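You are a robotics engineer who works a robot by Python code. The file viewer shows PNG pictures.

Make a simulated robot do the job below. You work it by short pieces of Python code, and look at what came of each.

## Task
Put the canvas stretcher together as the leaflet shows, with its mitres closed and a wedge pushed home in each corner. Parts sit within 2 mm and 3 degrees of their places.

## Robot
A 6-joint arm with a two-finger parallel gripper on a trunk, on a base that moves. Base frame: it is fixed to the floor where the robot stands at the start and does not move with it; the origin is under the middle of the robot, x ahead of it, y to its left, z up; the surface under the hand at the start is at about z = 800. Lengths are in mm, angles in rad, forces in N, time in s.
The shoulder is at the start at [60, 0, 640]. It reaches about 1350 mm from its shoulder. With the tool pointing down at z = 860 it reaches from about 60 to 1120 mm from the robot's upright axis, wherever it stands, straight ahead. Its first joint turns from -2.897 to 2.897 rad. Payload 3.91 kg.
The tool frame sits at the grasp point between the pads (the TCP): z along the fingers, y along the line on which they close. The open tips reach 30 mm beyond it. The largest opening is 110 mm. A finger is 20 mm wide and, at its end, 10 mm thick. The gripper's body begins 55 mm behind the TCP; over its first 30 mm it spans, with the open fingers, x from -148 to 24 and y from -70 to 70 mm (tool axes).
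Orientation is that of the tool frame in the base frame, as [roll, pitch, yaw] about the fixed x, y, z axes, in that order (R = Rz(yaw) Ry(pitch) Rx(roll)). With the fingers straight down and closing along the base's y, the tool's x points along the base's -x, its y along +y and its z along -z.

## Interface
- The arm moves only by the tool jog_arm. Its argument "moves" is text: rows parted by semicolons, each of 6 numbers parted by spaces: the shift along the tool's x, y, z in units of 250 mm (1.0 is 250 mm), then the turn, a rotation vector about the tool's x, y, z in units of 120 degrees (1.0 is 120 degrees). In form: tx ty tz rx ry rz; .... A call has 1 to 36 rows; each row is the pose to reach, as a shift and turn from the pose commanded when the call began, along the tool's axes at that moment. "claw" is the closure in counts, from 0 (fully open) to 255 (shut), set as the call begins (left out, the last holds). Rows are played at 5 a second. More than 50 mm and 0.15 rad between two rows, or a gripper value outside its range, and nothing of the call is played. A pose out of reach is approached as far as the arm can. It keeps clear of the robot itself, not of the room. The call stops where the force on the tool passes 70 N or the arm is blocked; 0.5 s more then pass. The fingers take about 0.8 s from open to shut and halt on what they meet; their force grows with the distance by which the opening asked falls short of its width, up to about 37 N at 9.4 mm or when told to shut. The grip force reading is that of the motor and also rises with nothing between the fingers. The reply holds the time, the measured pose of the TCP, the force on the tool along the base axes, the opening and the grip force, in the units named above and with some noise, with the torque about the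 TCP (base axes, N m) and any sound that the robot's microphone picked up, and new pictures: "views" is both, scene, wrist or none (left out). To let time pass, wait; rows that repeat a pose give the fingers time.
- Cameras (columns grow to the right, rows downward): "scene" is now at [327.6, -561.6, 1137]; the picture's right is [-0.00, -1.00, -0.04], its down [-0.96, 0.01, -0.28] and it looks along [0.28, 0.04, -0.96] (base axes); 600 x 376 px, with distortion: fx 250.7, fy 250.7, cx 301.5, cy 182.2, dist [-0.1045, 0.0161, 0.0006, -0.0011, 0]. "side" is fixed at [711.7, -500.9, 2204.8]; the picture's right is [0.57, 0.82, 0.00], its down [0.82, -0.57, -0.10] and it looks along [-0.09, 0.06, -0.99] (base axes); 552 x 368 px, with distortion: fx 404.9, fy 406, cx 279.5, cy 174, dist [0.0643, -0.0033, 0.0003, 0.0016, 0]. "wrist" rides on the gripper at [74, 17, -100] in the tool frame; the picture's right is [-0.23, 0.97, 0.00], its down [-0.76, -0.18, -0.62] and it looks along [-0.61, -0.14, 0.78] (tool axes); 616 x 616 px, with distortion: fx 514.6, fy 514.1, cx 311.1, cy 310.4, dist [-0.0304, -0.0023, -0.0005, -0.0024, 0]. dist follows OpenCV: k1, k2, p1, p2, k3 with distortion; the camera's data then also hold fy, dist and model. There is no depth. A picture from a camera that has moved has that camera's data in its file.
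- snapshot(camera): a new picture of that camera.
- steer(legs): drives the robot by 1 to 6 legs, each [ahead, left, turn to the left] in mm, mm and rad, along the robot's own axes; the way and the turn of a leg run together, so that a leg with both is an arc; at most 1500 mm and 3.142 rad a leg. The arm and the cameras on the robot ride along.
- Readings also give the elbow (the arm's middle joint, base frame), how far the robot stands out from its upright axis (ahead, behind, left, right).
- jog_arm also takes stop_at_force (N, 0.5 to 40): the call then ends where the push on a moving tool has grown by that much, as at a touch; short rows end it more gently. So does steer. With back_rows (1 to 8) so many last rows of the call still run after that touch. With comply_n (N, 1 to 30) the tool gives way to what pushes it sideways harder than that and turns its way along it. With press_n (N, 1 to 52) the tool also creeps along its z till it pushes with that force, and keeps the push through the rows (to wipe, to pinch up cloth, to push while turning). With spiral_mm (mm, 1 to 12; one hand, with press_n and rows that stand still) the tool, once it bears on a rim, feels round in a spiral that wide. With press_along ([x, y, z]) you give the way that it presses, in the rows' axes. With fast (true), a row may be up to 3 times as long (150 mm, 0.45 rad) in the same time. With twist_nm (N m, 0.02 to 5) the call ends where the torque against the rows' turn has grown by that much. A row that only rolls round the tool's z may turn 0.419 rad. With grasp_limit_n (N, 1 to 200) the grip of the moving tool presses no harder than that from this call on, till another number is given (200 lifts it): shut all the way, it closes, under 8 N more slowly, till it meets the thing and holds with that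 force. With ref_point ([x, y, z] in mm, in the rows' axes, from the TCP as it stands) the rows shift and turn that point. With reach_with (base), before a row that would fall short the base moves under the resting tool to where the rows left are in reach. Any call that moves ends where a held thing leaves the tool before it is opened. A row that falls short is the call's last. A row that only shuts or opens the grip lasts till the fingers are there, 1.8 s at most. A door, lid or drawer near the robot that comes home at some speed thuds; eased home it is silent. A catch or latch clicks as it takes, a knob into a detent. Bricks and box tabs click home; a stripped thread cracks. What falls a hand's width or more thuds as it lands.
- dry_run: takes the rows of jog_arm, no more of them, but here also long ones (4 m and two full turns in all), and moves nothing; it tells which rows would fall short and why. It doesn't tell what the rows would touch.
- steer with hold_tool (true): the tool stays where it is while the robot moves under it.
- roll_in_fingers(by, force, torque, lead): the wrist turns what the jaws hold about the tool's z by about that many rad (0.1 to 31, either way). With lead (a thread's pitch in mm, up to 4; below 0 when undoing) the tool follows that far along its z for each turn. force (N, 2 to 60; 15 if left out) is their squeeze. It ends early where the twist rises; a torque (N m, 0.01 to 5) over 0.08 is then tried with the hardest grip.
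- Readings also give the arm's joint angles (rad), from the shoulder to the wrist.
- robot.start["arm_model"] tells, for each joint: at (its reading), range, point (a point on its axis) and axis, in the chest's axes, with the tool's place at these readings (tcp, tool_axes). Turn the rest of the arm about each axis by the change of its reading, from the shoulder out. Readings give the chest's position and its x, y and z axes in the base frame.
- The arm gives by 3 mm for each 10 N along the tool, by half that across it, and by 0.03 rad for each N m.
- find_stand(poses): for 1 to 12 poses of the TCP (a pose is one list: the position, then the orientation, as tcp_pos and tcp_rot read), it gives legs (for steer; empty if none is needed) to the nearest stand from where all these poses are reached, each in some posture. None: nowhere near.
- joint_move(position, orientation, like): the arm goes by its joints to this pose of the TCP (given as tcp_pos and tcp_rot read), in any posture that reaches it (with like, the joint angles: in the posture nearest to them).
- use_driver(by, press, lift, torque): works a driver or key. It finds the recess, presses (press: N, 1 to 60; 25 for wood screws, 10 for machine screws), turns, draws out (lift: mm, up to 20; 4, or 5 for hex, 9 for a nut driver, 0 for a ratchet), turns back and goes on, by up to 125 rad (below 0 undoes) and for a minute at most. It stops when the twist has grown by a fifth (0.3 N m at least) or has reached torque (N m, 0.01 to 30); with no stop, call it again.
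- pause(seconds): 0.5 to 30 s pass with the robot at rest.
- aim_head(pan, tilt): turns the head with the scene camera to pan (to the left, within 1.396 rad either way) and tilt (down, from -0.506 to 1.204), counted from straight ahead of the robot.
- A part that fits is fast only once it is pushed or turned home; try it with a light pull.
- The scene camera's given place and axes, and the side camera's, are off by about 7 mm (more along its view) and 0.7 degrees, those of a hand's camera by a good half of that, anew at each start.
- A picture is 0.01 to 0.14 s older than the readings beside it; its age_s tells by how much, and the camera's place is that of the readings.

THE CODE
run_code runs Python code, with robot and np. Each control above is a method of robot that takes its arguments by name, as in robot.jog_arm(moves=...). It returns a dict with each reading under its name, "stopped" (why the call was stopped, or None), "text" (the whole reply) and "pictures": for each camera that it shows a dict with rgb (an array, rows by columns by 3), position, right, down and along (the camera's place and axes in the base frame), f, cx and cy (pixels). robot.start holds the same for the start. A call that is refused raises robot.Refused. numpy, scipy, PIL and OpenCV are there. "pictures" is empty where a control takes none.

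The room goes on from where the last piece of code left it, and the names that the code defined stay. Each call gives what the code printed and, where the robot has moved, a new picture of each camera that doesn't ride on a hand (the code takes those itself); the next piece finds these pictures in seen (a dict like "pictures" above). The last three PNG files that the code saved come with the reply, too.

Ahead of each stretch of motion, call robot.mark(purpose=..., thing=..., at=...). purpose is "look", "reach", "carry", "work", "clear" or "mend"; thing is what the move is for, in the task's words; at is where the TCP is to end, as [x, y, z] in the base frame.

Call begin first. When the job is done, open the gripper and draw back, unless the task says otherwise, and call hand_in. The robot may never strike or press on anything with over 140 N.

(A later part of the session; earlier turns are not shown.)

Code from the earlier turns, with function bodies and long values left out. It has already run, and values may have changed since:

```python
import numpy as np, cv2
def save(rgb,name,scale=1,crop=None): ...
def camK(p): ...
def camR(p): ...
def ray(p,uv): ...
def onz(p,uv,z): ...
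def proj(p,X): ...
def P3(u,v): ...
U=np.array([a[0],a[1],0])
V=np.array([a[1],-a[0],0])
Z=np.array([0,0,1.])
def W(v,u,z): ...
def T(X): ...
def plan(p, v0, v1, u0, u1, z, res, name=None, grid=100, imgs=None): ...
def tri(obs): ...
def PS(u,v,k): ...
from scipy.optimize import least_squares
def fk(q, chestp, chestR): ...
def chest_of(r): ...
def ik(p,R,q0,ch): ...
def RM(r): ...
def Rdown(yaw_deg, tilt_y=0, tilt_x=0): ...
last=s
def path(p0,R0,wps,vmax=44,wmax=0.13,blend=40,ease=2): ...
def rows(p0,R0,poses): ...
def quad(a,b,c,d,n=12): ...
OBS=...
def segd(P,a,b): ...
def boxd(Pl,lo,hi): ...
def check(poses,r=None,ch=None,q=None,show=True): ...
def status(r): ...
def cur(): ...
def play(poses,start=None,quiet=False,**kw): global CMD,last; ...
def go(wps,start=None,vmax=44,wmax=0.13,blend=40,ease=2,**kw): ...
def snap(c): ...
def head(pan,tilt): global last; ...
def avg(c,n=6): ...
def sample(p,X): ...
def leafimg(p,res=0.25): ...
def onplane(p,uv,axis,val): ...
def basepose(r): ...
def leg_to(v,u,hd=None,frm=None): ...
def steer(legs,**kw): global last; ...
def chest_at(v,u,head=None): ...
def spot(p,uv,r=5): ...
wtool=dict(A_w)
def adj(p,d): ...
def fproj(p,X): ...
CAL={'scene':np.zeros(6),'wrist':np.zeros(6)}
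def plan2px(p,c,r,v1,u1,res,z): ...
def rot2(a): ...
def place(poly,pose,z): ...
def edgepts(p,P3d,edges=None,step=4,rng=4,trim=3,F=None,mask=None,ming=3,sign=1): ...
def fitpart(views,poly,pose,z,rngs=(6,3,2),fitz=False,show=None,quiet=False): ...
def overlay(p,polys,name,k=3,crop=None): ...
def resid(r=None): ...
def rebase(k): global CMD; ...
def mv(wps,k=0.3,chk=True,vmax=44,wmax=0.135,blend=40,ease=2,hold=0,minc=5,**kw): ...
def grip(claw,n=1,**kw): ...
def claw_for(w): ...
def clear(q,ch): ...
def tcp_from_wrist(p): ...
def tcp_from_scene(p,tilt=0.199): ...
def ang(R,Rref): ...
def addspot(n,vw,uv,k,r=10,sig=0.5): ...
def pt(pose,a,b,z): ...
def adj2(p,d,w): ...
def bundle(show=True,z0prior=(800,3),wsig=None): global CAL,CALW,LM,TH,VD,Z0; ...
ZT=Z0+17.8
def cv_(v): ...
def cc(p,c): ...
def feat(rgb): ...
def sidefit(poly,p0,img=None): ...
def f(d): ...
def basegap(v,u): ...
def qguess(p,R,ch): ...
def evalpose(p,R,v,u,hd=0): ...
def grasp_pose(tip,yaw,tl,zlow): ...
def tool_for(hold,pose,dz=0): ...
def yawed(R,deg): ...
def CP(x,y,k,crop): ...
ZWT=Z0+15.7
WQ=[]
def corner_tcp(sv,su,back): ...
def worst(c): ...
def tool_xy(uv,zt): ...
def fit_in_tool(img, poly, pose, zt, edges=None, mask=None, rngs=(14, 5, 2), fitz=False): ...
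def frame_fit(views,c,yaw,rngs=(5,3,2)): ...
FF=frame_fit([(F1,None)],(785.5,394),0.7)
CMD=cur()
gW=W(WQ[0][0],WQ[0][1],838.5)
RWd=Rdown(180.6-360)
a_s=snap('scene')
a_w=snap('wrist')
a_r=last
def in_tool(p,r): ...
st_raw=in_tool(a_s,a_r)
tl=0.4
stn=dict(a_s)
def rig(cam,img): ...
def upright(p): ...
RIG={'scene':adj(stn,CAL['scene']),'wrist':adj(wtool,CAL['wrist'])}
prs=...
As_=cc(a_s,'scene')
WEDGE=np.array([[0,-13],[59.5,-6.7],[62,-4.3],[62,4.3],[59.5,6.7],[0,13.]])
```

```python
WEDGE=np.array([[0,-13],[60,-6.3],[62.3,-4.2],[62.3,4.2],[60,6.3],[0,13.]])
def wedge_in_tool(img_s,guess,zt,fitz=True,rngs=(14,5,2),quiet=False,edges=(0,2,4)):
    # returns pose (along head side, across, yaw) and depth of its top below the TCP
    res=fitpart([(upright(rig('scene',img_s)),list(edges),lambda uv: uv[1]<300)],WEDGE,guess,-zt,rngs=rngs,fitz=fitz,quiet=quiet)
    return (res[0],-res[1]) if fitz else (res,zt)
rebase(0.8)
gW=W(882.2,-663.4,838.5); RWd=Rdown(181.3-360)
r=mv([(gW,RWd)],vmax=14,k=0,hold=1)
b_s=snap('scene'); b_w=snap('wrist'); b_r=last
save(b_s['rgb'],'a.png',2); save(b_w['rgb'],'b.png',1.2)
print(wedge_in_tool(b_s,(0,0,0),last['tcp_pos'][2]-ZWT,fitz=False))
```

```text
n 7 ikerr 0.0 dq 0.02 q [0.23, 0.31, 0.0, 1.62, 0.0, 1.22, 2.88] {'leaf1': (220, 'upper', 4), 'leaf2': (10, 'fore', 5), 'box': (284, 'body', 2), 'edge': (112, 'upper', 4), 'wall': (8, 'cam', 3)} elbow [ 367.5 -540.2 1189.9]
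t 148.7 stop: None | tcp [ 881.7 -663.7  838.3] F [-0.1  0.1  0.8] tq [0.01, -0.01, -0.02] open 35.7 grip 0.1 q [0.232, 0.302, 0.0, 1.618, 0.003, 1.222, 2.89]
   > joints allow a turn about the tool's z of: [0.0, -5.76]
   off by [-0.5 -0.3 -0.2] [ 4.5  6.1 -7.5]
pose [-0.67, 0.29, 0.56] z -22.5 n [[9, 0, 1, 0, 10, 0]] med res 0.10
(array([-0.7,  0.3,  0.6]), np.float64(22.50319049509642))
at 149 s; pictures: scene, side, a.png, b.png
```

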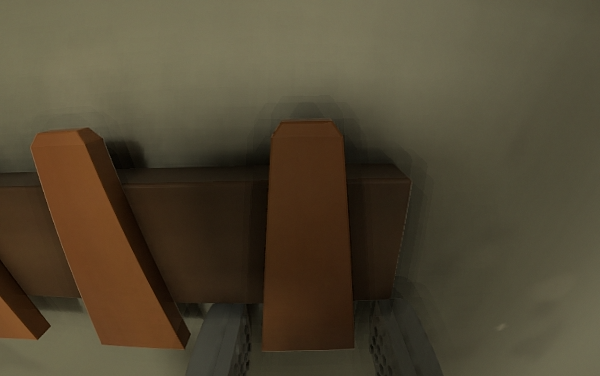

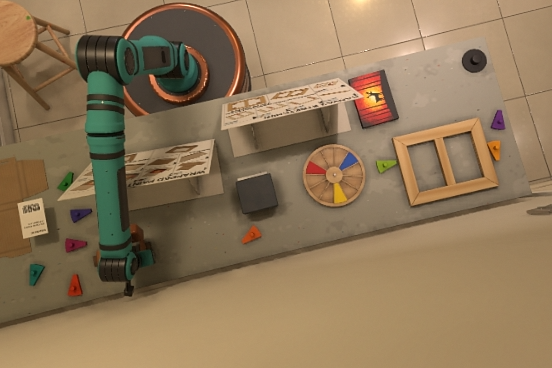

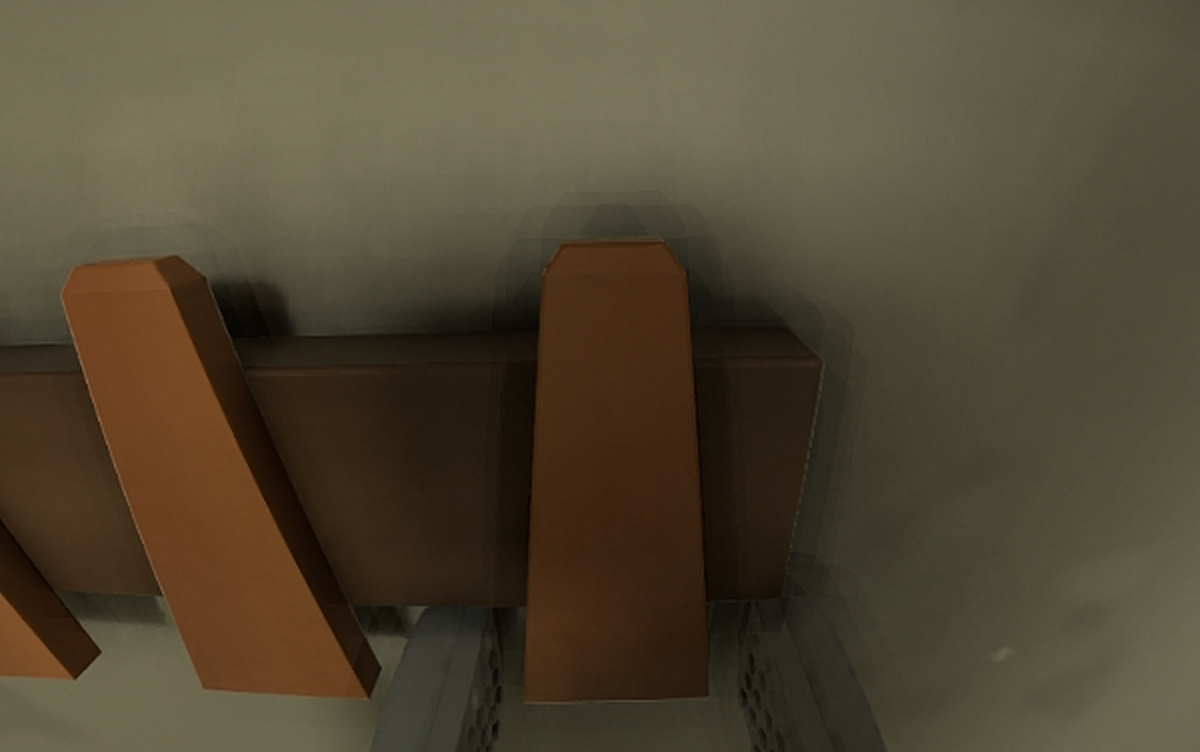

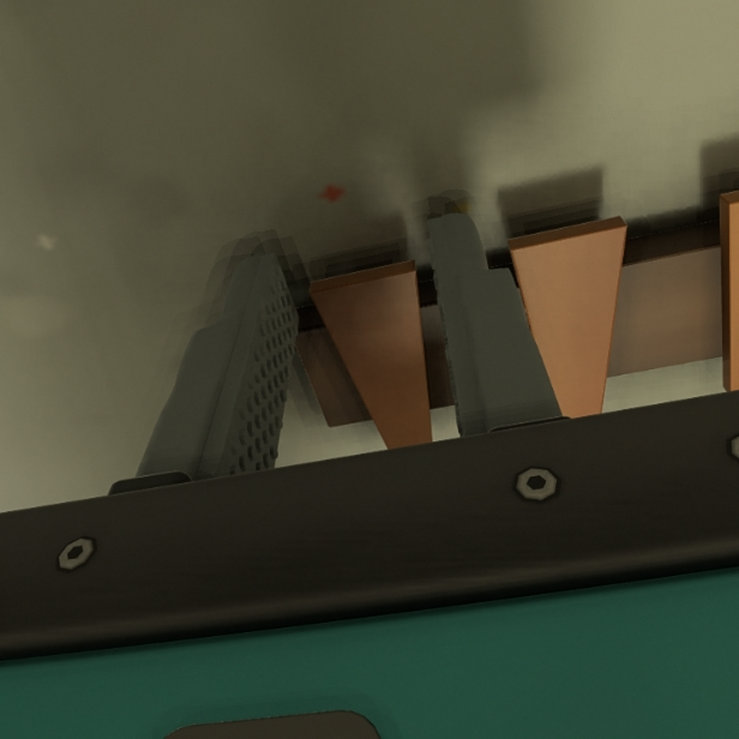

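```python
r=grip(255)
c_s=snap('scene'); c_w=snap('wrist'); c_r=last
print(wedge_in_tool(c_s,(-0.7,0,0.5),last['tcp_pos'][2]-ZWT,fitz=False))
rebase(0.3)
def corner(fr,sv,su):
    lb=fr['rear' if sv>0 else 'front']; sb=fr['left' if su>0 else 'right']
    dl=rot2(lb[1])@np.array([0,1]); ds=rot2(sb[1])@np.array([1,0])
    pl=lb[0]-sv*19*(rot2(lb[1])@np.array([1,0])); ps_=sb[0]-su*19*(rot2(sb[1])@np.array([0,1]))
    t=np.linalg.solve(np.c_[dl,-ds],ps_-pl); ic=pl+dl*t[0]
    return ic,(lb[1]+sb[1])/2+np.degrees(np.arctan2(su,sv))
for sv,su in ((-1,-1),(1,-1),(1,1),(-1,1)): print(corner(FF,sv,su))
ic,yw=corner(FF,-1,-1)
robot.mark(purpose='carry',thing='first wedge',at=W(*(ic-rot2(yw)@np.array([40,0])),834).tolist())
r=mv([(CMD[0]+Z*60-V*6,CMD[1]),(W(835,-480,1000),Rdown(-140)),(W(800,-190,1010),Rdown(-112))],blend=40,wmax=0.14)
d_s=snap('scene'); d_w=snap('wrist')
save(c_s['rgb'],'a.png',2); save(d_s['rgb'],'b.png',2)
print(wedge_in_tool(d_s,(-0.7,0,0.5),22.5,fitz=False))
ch=chest_of(last)
for t in np.linspace(0,1,5): print(clear(last['joint angles'],(ch[0]+U*490*t,ch[1])))
```

```text
t 149.2 stop: None | tcp [ 881.7 -664.3  837.9] F [-0.  -0.5  0.5] tq [0.02, -0.02, -0.03] open 24.5 grip 37.1 q [0.232, 0.302, 0.0, 1.62, -0.005, 1.22, 2.896]
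   > mean force: [0.32, -0.58, 0.05]
   > joints allow a turn about the tool's z of: [0.0, -5.76]
pose [0.16, -0.7, 1.29] z -22.1 n [[10, 0, 1, 0, 10, 0]] med res 0.08
(array([ 0.2, -0.7,  1.3]), np.float64(22.10319049509644))
(array([706.4, 282.6]), np.float64(-134.3519903422193))
(array([870.5, 284.2]), np.float64(-44.34566373070122))
(array([867.6, 509.8]), np.float64(45.7387428069227))
(array([703.5, 507.7]), np.float64(135.7324161954046))
n 15 ikerr 0.0 dq 0.09 q [-0.43, 0.2, 0.0, 1.44, -0.0, 1.5, 2.39] {'leaf1': (124, 'fore', 13), 'leaf2': (16, 'fore', 0), 'box': (92, 'fing', 9), 'edge': (113, 'upper', 0), 'wall': (9, 'cam', 0)} elbow [ 301.  -419.1 1209.9]
t 153.4 stop: None | tcp [ 800.4 -190.6 1009.4] F [-0.1 -0.6 -0.6] tq [-0.03, 0.01, 0.04] open 24.5 grip 36.8 q [-0.433, 0.202, 0.0, 1.442, 0.002, 1.494, 2.388]
   > joints allow a turn about the tool's z of: [0.524, -5.411]
   off by [ 0.4 -0.6 -0.6] [ 2.8  1.7 -2.6]
pose [-1.19, -1.02, 1.77] z -22.5 n [[6, 0, 1, 0, 10, 0]] med res 0.11
(array([-1.2, -1. ,  1.8]), 22.5)
{'leaf1': (124, 'fore'), 'leaf2': (75, 'head'), 'box': (97, 'fing'), 'edge': (139, 'upper'), 'wall': (111, 'body')}
{'leaf1': (124, 'fore'), 'leaf2': (188, 'head'), 'box': (145, 'fing'), 'edge': (139, 'upper'), 'wall': (109, 'body')}
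{'leaf1': (125, 'fore'), 'leaf2': (302, 'head'), 'box': (193, 'head'), 'edge': (139, 'upper'), 'wall': (108, 'body')}
{'leaf1': (125, 'fore'), 'leaf2': (370, 'upper'), 'box': (286, 'head'), 'edge': (139, 'upper'), 'wall': (107, 'body')}
{'leaf1': (143, 'fore'), 'leaf2': (456, 'upper'), 'box': (395, 'head'), 'edge': (139, 'upper'), 'wall': (106, 'body')}
at 153 s; pictures: scene, side, a.png, b.png
```

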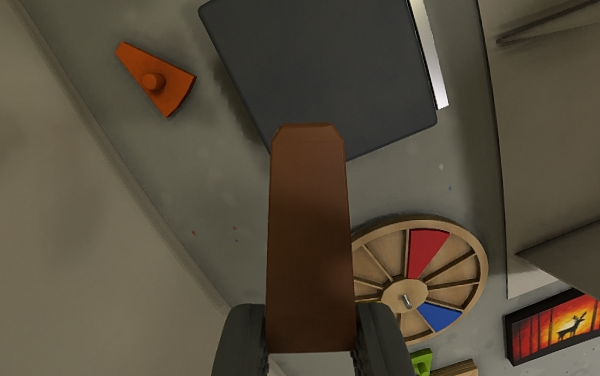

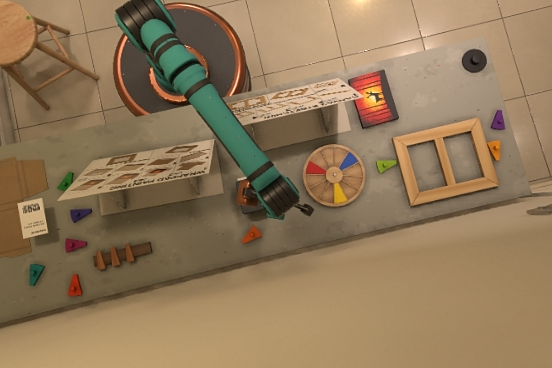

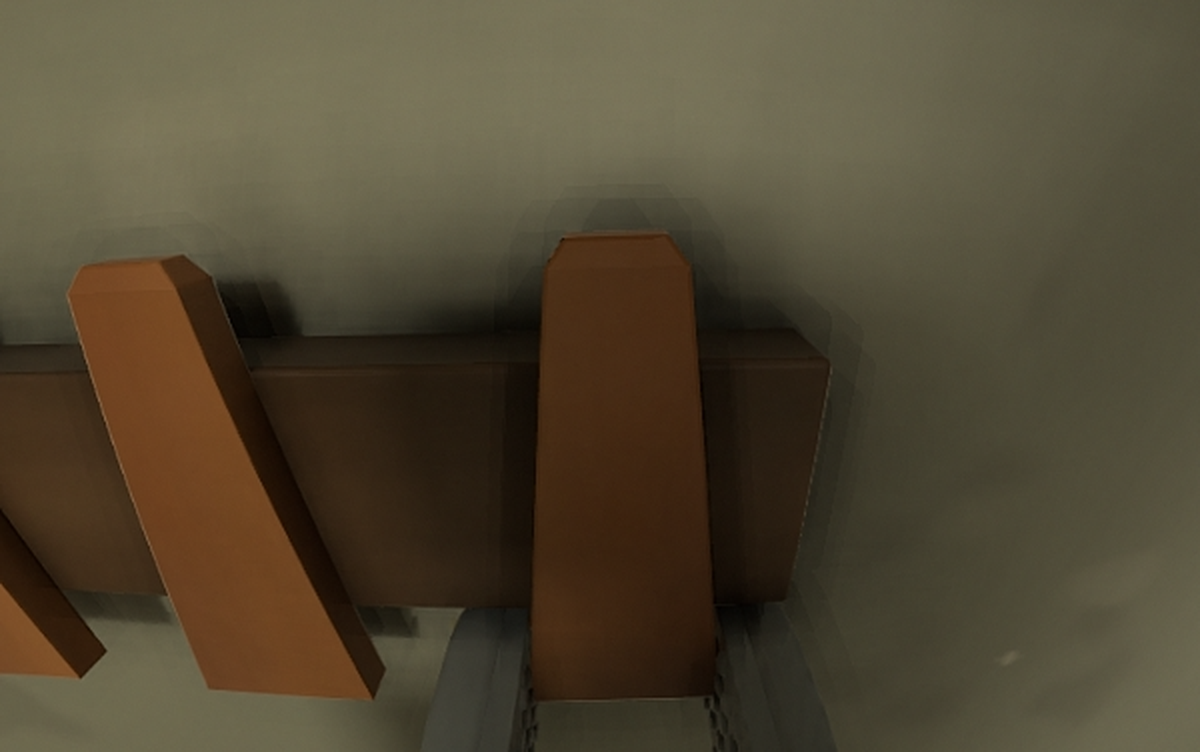

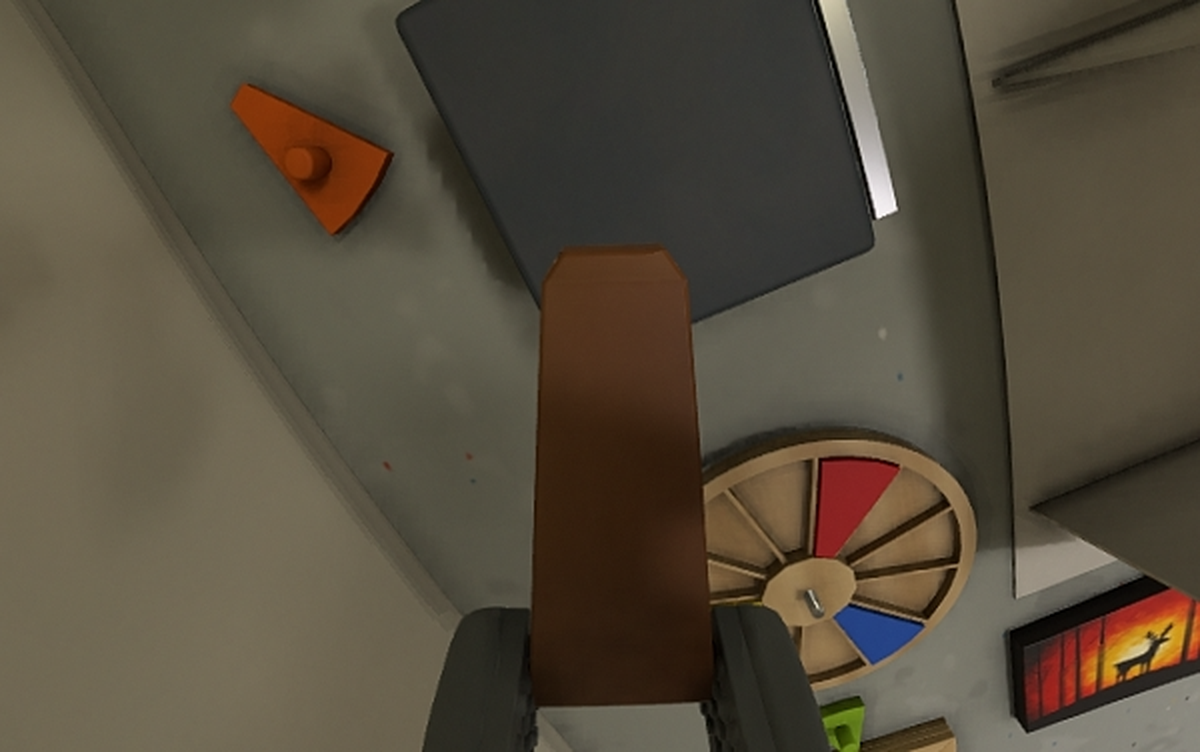

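```python
r=steer([leg_to(90,10)])
CMD=cur()
e_s=r['pictures']['scene']
print(wedge_in_tool(e_s,(-1.2,-1,1.5),22.5,fitz=False))
def wedge_marks(img):
    F=feat(img['rgb']); col=F[:,300:318].mean(1); g=np.abs(np.gradient(col))
    def pk(a,b):
        j=a+np.argmax(g[a:b]); w=g[j-2:j+3]; return (w*np.arange(j-2,j+3)).sum()/w.sum()
    return round(pk(100,150),2),round(pk(335,370),2)
print([wedge_marks(x) for x in (b_s,c_s,d_s,e_s)])
```

```text
t 156.4 stop: None | tcp [ 803.2  308.6 1010.1] F [-0.7  0.2  0.3] tq [0.02, 0.01, 0.01] open 24.5 grip 36.9 q [-0.431, 0.201, 0.0, 1.442, 0.002, 1.494, 2.388]
base [91.8 15.7  0. ] head -0.4 [83.0, -17.3, -0.386]
pose [-1.28, -0.64, 1.36] z -22.5 n [[7, 0, 1, 0, 5, 0]] med res 0.06
(array([-1.3, -0.6,  1.4]), 22.5)
[(np.float64(119.06), np.float64(351.07)), (np.float64(115.09), np.float64(350.75)), (np.float64(122.08), np.float64(352.22)), (np.float64(120.81), np.float64(352.23))]
at 156 s; pictures: scene, side
```

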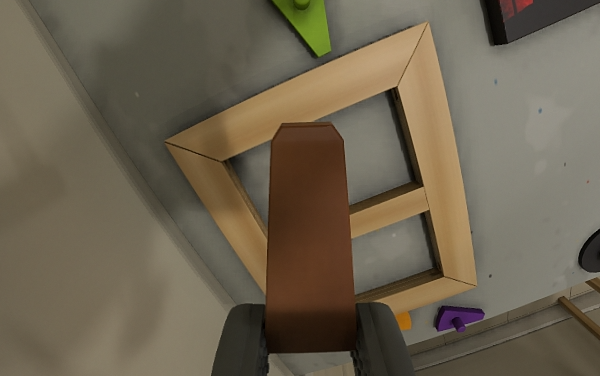

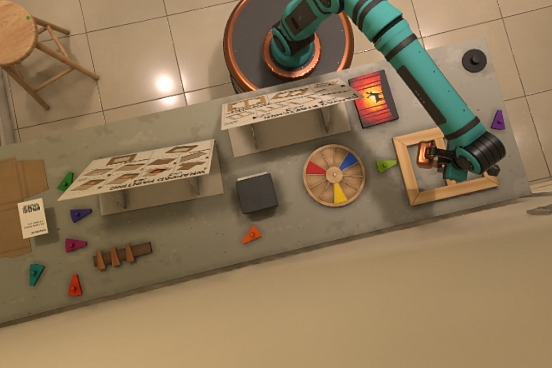

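```python
def dirv(yaw): return W(np.cos(np.radians(yaw)),np.sin(np.radians(yaw)),0)
def Rins(yw,pick_r,inhand_yaw):
    Rp=RM(pick_r); hy=np.degrees(np.arctan2(-Rp[:,0]@U,-Rp[:,0]@V))
    return yawed(Rp,(yw-inhand_yaw)-hy)
ic,yw=corner(FF,-1,-1); D=dirv(yw); Lft=dirv(yw+90)
Ri=Rins(yw,c_r,0.9)
def tcp_at(depth,z=834.5,tipx=61.0): return W(ic[0],ic[1],z)+D*(depth-tipx)
r=mv([(tcp_at(-30,885),Ri),(tcp_at(-28,836.5),Ri),(tcp_at(-14,835.3),Ri)],vmax=24,blend=6,ease=3,hold=1,k=0)
f_s=snap('scene'); f_w=snap('wrist'); f_r=last
save(f_s['rgb'],'a.png',3); save(f_w['rgb'],'b.png',1.5)
```

```text
n 13 ikerr 0.0 dq 0.08 q [-0.49, 0.2, 0.0, 1.77, -0.0, 1.17, 2.85] {'leaf1': (93, 'fore', 11), 'leaf2': (464, 'upper', 0), 'box': (400, 'head', 0), 'edge': (136, 'upper', 9), 'wall': (101, 'body', 0)} elbow [ 297.1   94.5 1211.3]
t 159.9 stop: None | tcp [759.2 338.7 835.2] F [-0.1 -0.2  0.4] tq [0.02, -0.02, -0.01] open 24.5 grip 36.9 q [-0.497, 0.204, 0.0, 1.761, -0.003, 1.178, 2.848]
   > joints allow a turn about the tool's z of: [0.0, -5.76]
   off by [ 0.4  2.5 -0.1] [-1.4  2.8  4.2]
at 160 s; pictures: scene, side, a.png, b.png
```

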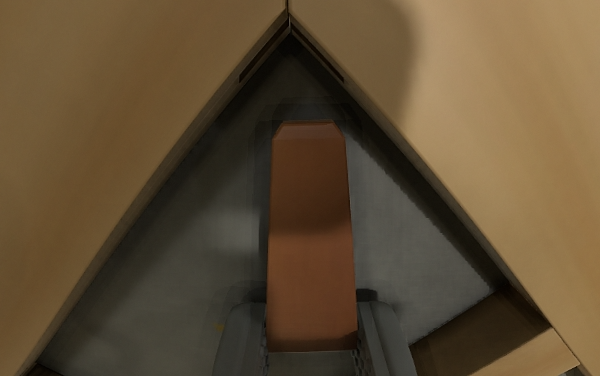

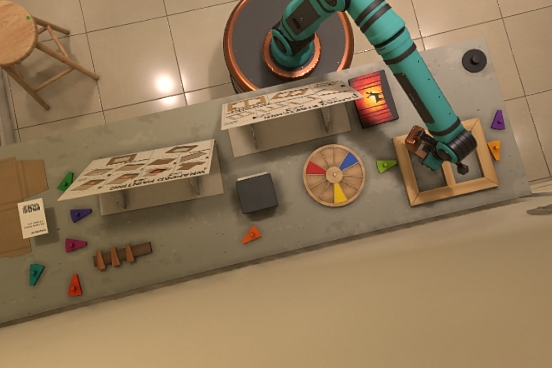

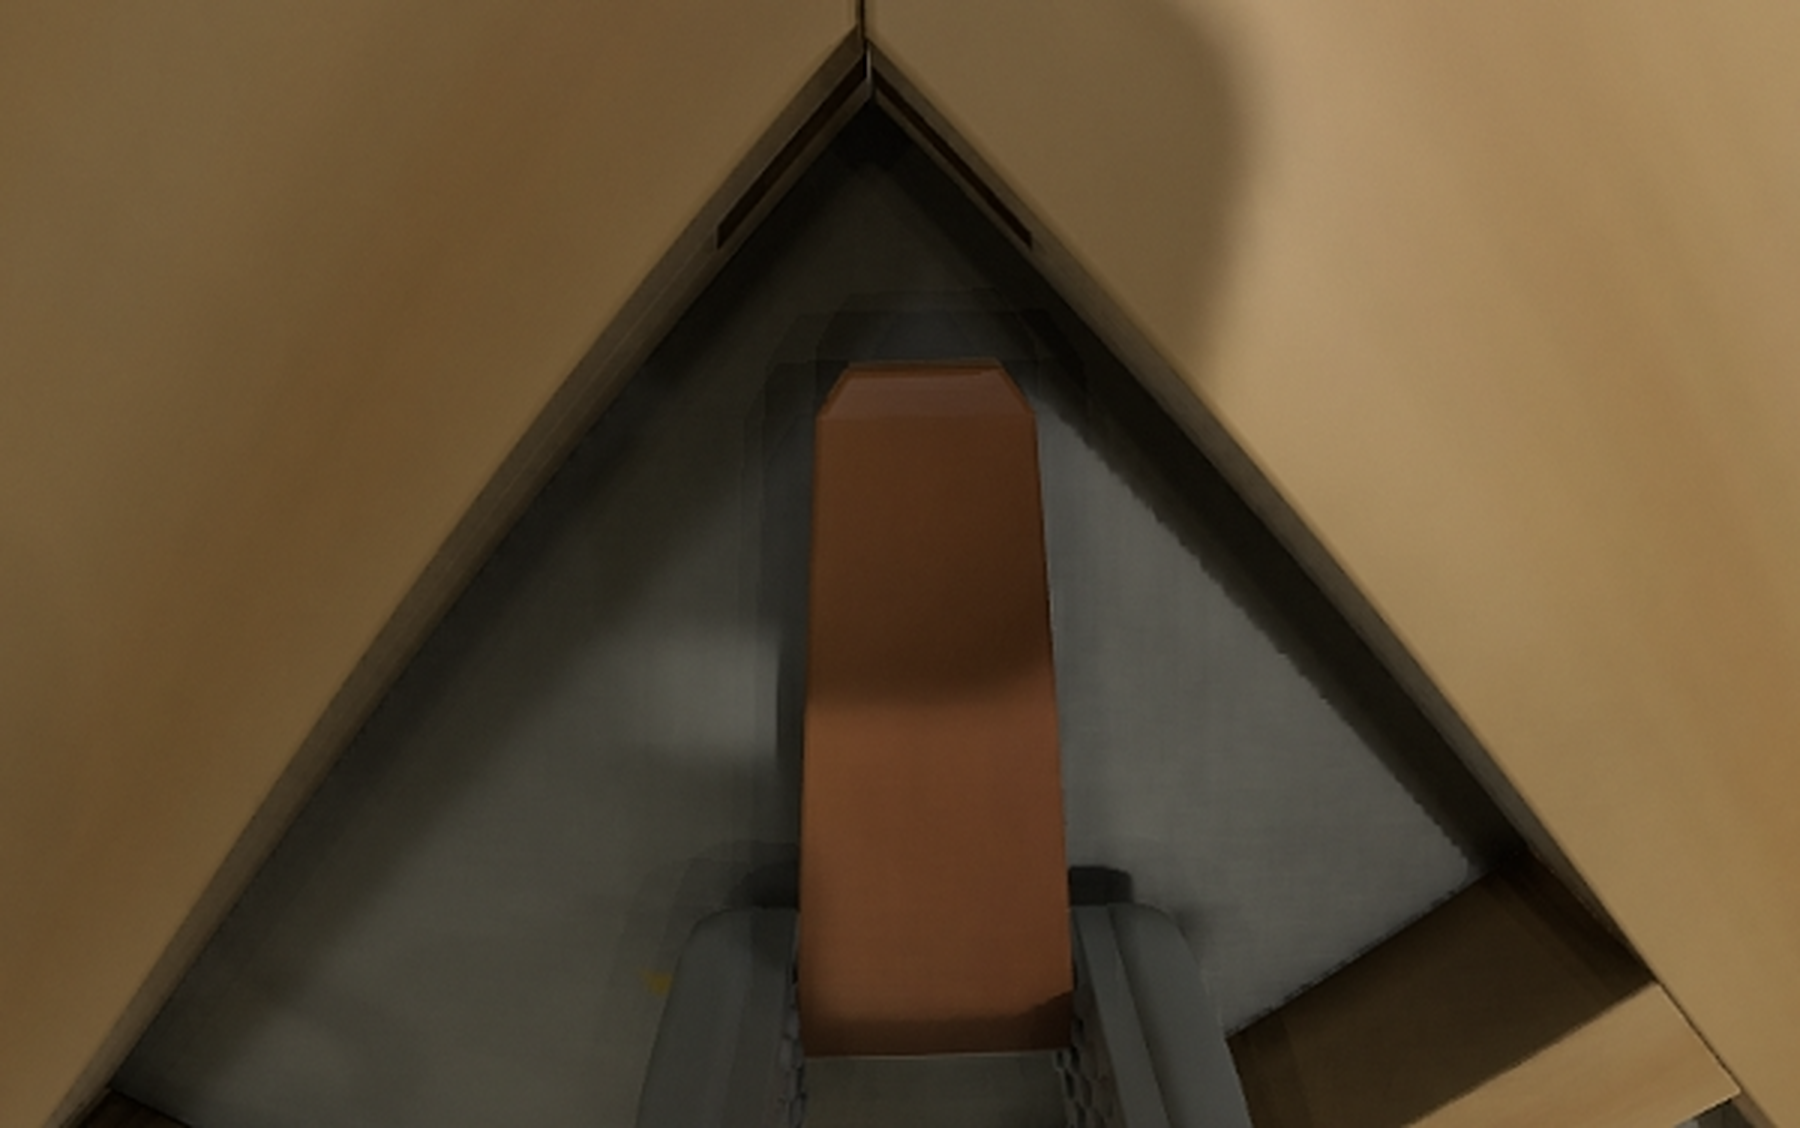

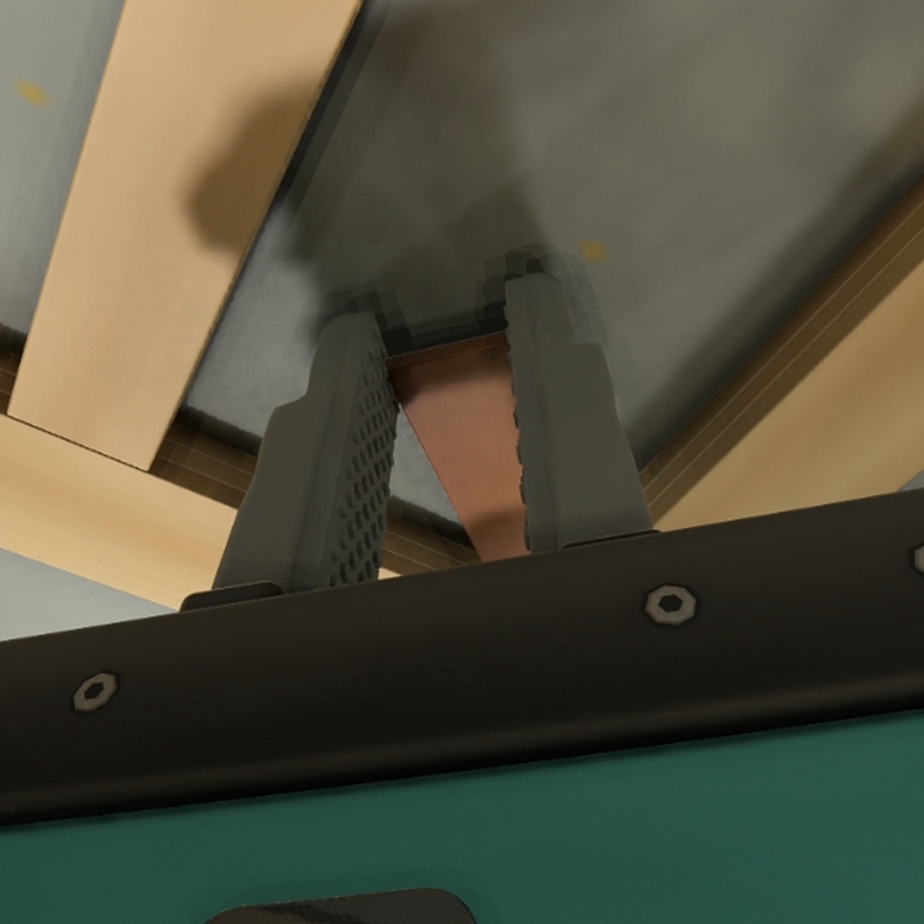

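```python
def world_rig(cam,img,r):
    R=RM(r); q=rig(cam,img); q['position']=R@q['position']+np.array(r['tcp_pos'])
    for k in ('right','down','along'): q[k]=R@q[k]
    return q
def genfit(views,model,x0,sig,rngs=(12,5,2),sign=1,step=2):
    x=np.array(x0,float)
    for rng in rngs:
        P=model(x); E=[edgepts(p,P,ed,rng=rng,mask=mk,sign=sign,step=step,trim=2) for p,ed,mk in views]
        def f(x):
            P=model(x); r=[(x-np.array(x0))/np.array(sig)*0.3]
            for (p,ed,mk),e in zip(views,E):
                if e:
                    X=np.array([P[i]*(1-t)+P[(i+1)%len(P)]*t for i,t,_,_ in e])
                    r.append(((fproj(p,X)-np.array([k[2] for k in e]))*np.array([k[3] for k in e])).sum(1))
            return np.concatenate(r)
        sol=least_squares(f,x,loss='cauchy',f_scale=0.5); x=sol.x
    print('  fit',np.round(x,2).tolist(),[np.bincount([k[0] for k in e],minlength=len(P)).tolist() for e in E],'res %.2f'%np.median(np.abs(sol.fun)))
    return x
def wedge_model(x):
    P=place(WEDGE,x[:3],x[3]); P[:,2]+=x[4]*WEDGE[:,0]/60.; P[2:4,2]-=1.0; return P
def hole_model(sv,su):
    # opening next to corner (sv,su); x = inner corner v,u, frame yaw, z
    poly=np.array([[0,0],[0,-su*98.],[-sv*164.,-su*98.],[-sv*164.,0]])
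    return lambda x: place(poly,x[:3],x[3])
WM=np.zeros((616,616),np.uint8)   # what the wrist camera sees past the hand while it holds a wedge
cv2.fillPoly(WM,[(np.array([[0,0],[924,0],[924,478],[665,520],[625,400],[607,335],[565,262],[498,268],[508,400],[512,548],[392,570],[408,400],[380,300],[325,305],[295,390],[262,402],[205,580],[175,595],[0,630]])/1.5).astype(np.int32)],1)
wmask=lambda uv: WM[int(uv[1]),int(uv[0])]>0
def smask(uv): return not(uv[1]>292 and 200<uv[0]<425)
def measure(s_img,w_img,r,sv,su,ic,fyaw,show=True,tipvis=True):
    S=world_rig('scene',s_img,r); Wc=world_rig('wrist',w_img,r); R=RM(r); p=np.array(r['tcp_pos'])
    hy=np.degrees(np.arctan2(-R[:,0]@U,-R[:,0]@V)); t=T(p+R@np.array([WIN[0],WIN[1],WIN[3]]))
    def nowedge(uv): return smask(uv) and not(255<uv[0]<368 and uv[1]>110)
    def wnowedge(uv): return wmask(uv) and not(255<uv[0]<355 and uv[1]>215)
    h=genfit([(S,None,nowedge),(Wc,None,wnowedge)],hole_model(sv,su),[ic[0],ic[1],fyaw,ZT],[5,5,1,3],rngs=(24,10,4,2),sign=-1)
    if tipvis:
        w=genfit([(S,[0,4],lambda uv: uv[1]<292),(S,[5],lambda uv: 272<uv[0]<350),(Wc,[0,4],lambda uv: wmask(uv) and uv[1]>275)],wedge_model,[t[0],t[1],hy+WIN[2],t[2],0],[2,2,2,2,0.5],rngs=(8,3,2))
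    else: w=np.array([t[0],t[1],hy+WIN[2],t[2],0])
    yw=h[2]+np.degrees(np.arctan2(su,sv)); dd=rot2(yw)@np.array([1,0]); ll=rot2(yw)@np.array([0,1])
    tip=w[:2]+rot2(w[2])@np.array([62.3,0])
    out=dict(depth=(tip-h[:2])@dd,lat_tip=(tip-h[:2])@ll,lat_rear=(w[:2]-h[:2])@ll,dyaw=(w[2]-yw+180)%360-180,dz_tip=w[3]+w[4]-(h[3]-6.05),dz_rear=w[3]-(h[3]-6.05),h=h,w=w)
    print({k:round(float(v),2) for k,v in out.items() if k not in 'hw'})
    wt_=R.T@(W(w[0],w[1],w[3])-p); out['win']=np.array([wt_[0],wt_[1],(w[2]-hy+180)%360-180,wt_[2]]); print('  in hand',np.round(out['win'],2).tolist())
    if show:
        overlay(S,[hole_model(sv,su)(h),wedge_model(w)],'a.png',2); overlay(Wc,[hole_model(sv,su)(h),wedge_model(w)],'b.png',2,(0,0,616,420))
    return out
WIN=np.array([1.0,-0.6,1.0,22.4])
m=measure(f_s,f_w,f_r,-1,-1,ic,0.65)
```

```text
fit [706.85, 280.82, 0.56, 817.54] [[48, 12, 0, 62], [8, 48, 0, 33]] res 0.23
  fit [759.08, 339.6, -133.63, 813.73, -0.81] [[18, 0, 0, 0, 18, 0], [0, 0, 0, 0, 0, 10], [8, 0, 0, 0, 0, 0]] res 0.10
{'depth': -16.25, 'lat_tip': -2.98, 'lat_rear': -3.86, 'dyaw': 0.8, 'dz_tip': 1.43, 'dz_rear': 2.24}
  in hand [0.72, -0.77, 1.38, 21.46]
at 160 s; pictures: a.png, b.png
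```

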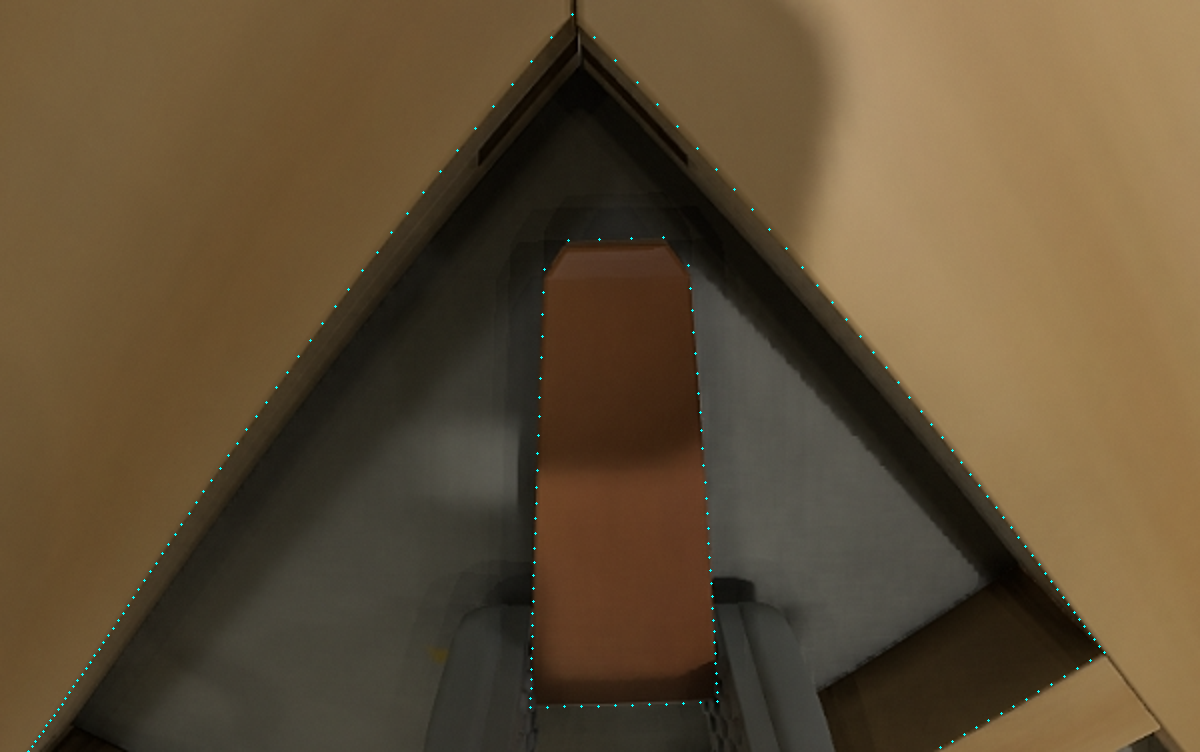

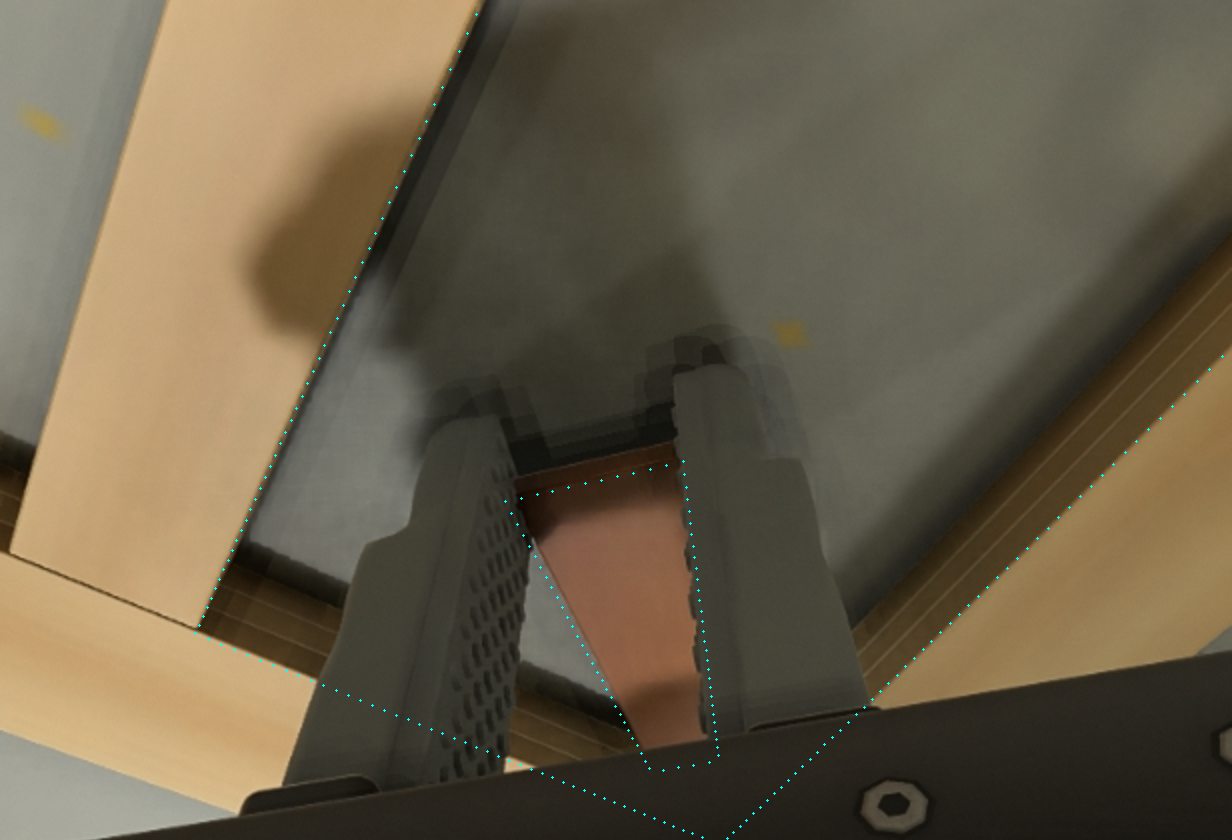

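```python
def wfit(s_img,w_img,r,x0):
    S=world_rig('scene',s_img,r); Wc=world_rig('wrist',w_img,r)
    return genfit([(S,[0,4],lambda uv: uv[1]<292),(S,[5],lambda uv: 272<uv[0]<350),(Wc,[0,4],lambda uv: wmask(uv) and uv[1]>275)],wedge_model,x0,[2,2,2,2,0.5],rngs=(8,3,2))
wfit(b_s,b_w,b_r,[882.2,-663.4,181.3,815.8,0]); wfit(c_s,c_w,c_r,[882.2,-663.4,181.3,815.8,0])
save(c_w['rgb'],'a.png',8,(240,200,370,300)); save(f_w['rgb'],'b.png',8,(240,200,370,300))
print([wedge_marks(x) for x in (b_s,c_s,d_s,e_s,f_s)])
save(np.hstack([c_s['rgb'][100:160,260:360],f_s['rgb'][100:160,260:360]]),'c.png',8)
```

```text
fit [882.59, -663.91, 181.43, 816.24, -0.18] [[18, 0, 0, 0, 18, 0], [0, 0, 0, 0, 0, 11], [1, 0, 0, 0, 0, 0]] res 0.06
  fit [881.75, -663.64, 182.09, 816.19, -0.04] [[18, 0, 0, 0, 18, 0], [0, 0, 0, 0, 0, 9], [1, 0, 0, 0, 0, 0]] res 0.06
[(np.float64(119.06), np.float64(351.07)), (np.float64(115.09), np.float64(350.75)), (np.float64(122.08), np.float64(352.22)), (np.float64(120.81), np.float64(352.23)), (np.float64(120.2), np.float64(339.07))]
at 160 s; pictures: a.png, b.png, c.png
```

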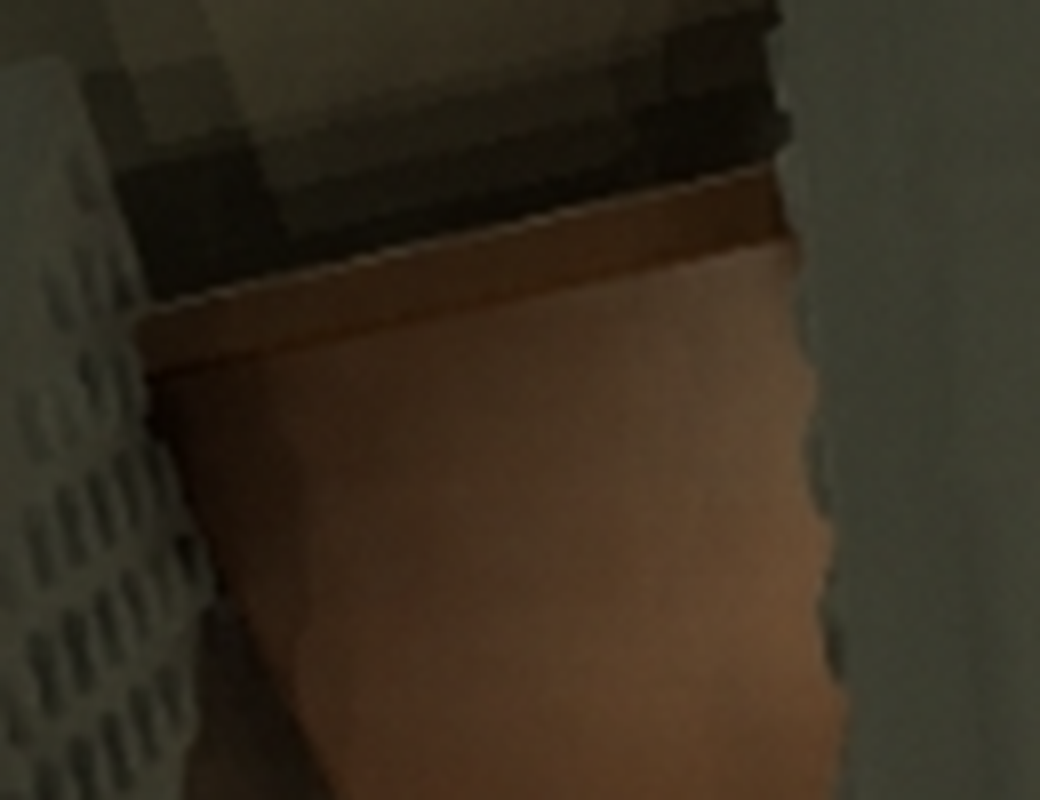

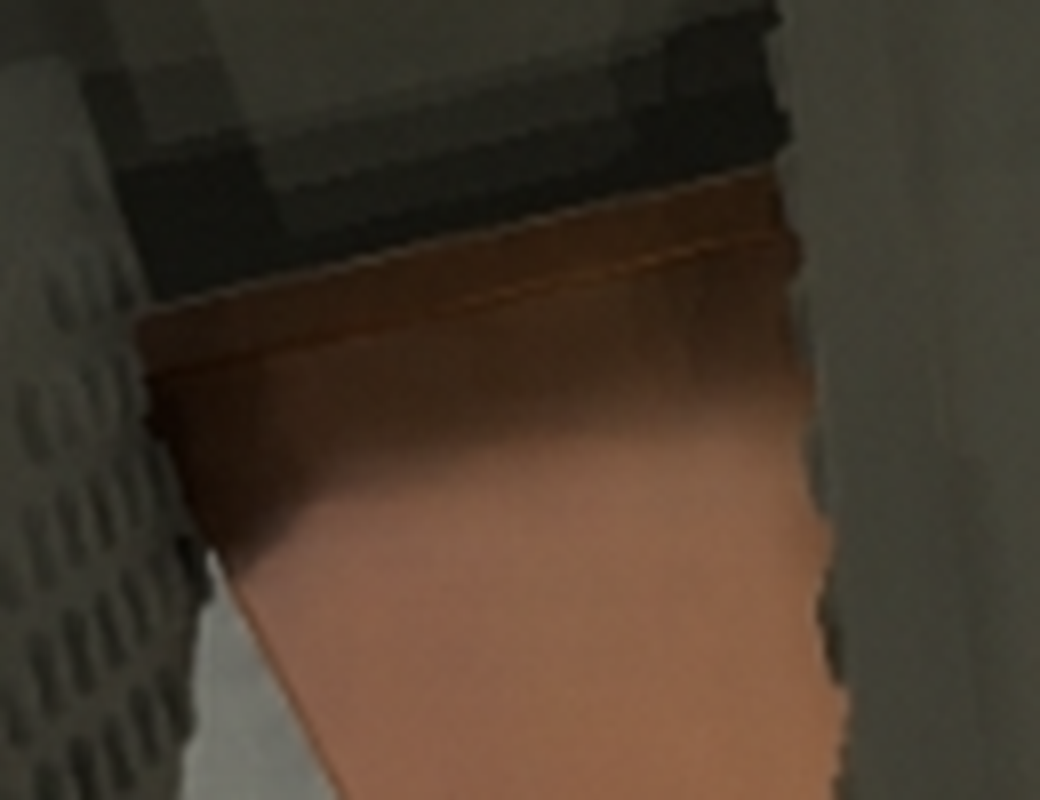

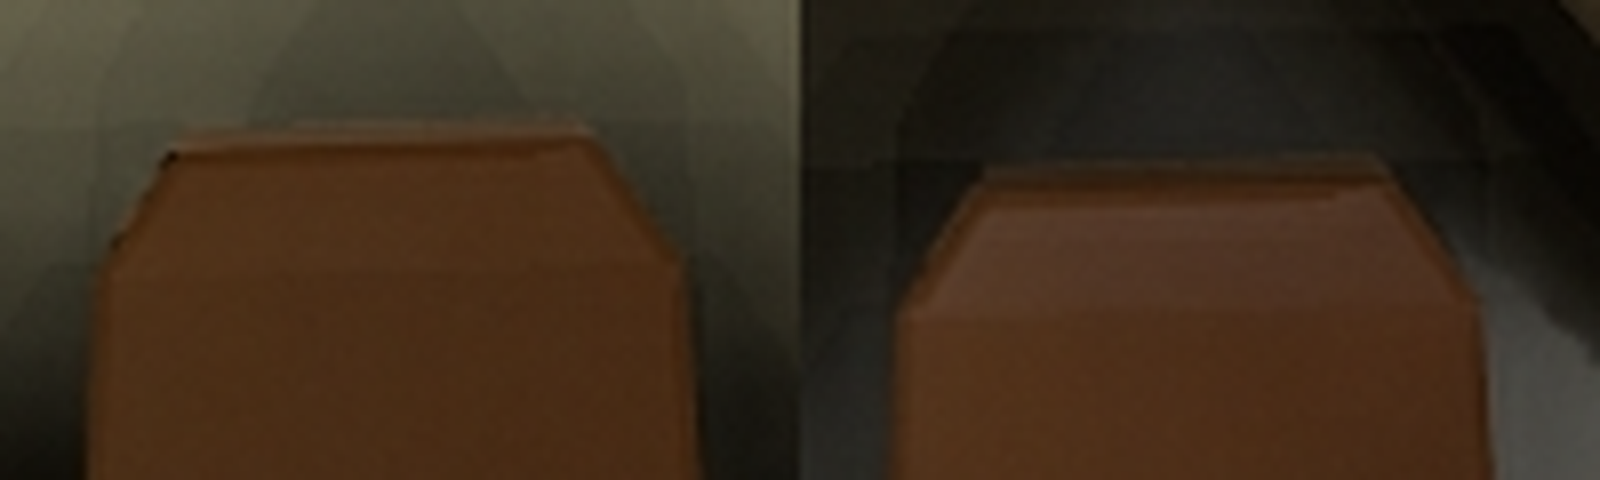

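```python
import inspect
np.set_printoptions(precision=3,suppress=True)
s1=snap('scene'); w1=snap('wrist')
o=measure(s1,w1,last,-1,-1,ic,0.65)
print(o['h'],o['w'])
print(last['text'])
print(T(CMD[0]),T(last['tcp_pos']))
```

```text
fit [706.85, 280.82, 0.57, 817.54] [[48, 12, 0, 62], [8, 48, 0, 33]] res 0.24
  fit [759.09, 339.6, -133.64, 813.72, -0.79] [[18, 0, 0, 0, 18, 0], [0, 0, 0, 0, 0, 10], [8, 0, 0, 0, 0, 0]] res 0.10
{'depth': -16.26, 'lat_tip': -2.98, 'lat_rear': -3.85, 'dyaw': 0.8, 'dz_tip': 1.44, 'dz_rear': 2.23}
  in hand [0.73, -0.76, 1.37, 21.47]
[706.846 280.817   0.566 817.538] [ 759.089  339.602 -133.636  813.721   -0.789]
time_s: 159.9
tcp_pos: [830.6, 34.4, 835.2]
tcp_rot: [3.14, 0.007, 0.407]
wrist_force: [-0.2, -0.1, 0.4]
wrist_torque: [0.01, -0.03, -0.01]
opening: 24.5
grip_force: 36.9
joint angles: [-0.497, 0.204, 0.0, 1.761, -0.003, 1.178, 2.848]
elbow: [307.7, -22.6, 1209.5]
joints allow a turn about the tool's z of: [0.0, -5.76]
robot x, y, heading: [82.9, -17.4, -0.386]
stands out: [758.0, 305.0, 395.0, 305.0]
chest position: [146.7, -41.8, 639.6]
chest axes: [[0.9268, -0.3757, -0.0036], [0.3757, 0.9268, -0.0014], [0.0038, 0.0, 1.0]]
head pan, tilt: [0.0, 0.4]
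[758.837 336.201 835.3  ] [759.195 338.678 835.2  ]
at 160 s; pictures: a.png, b.png
```

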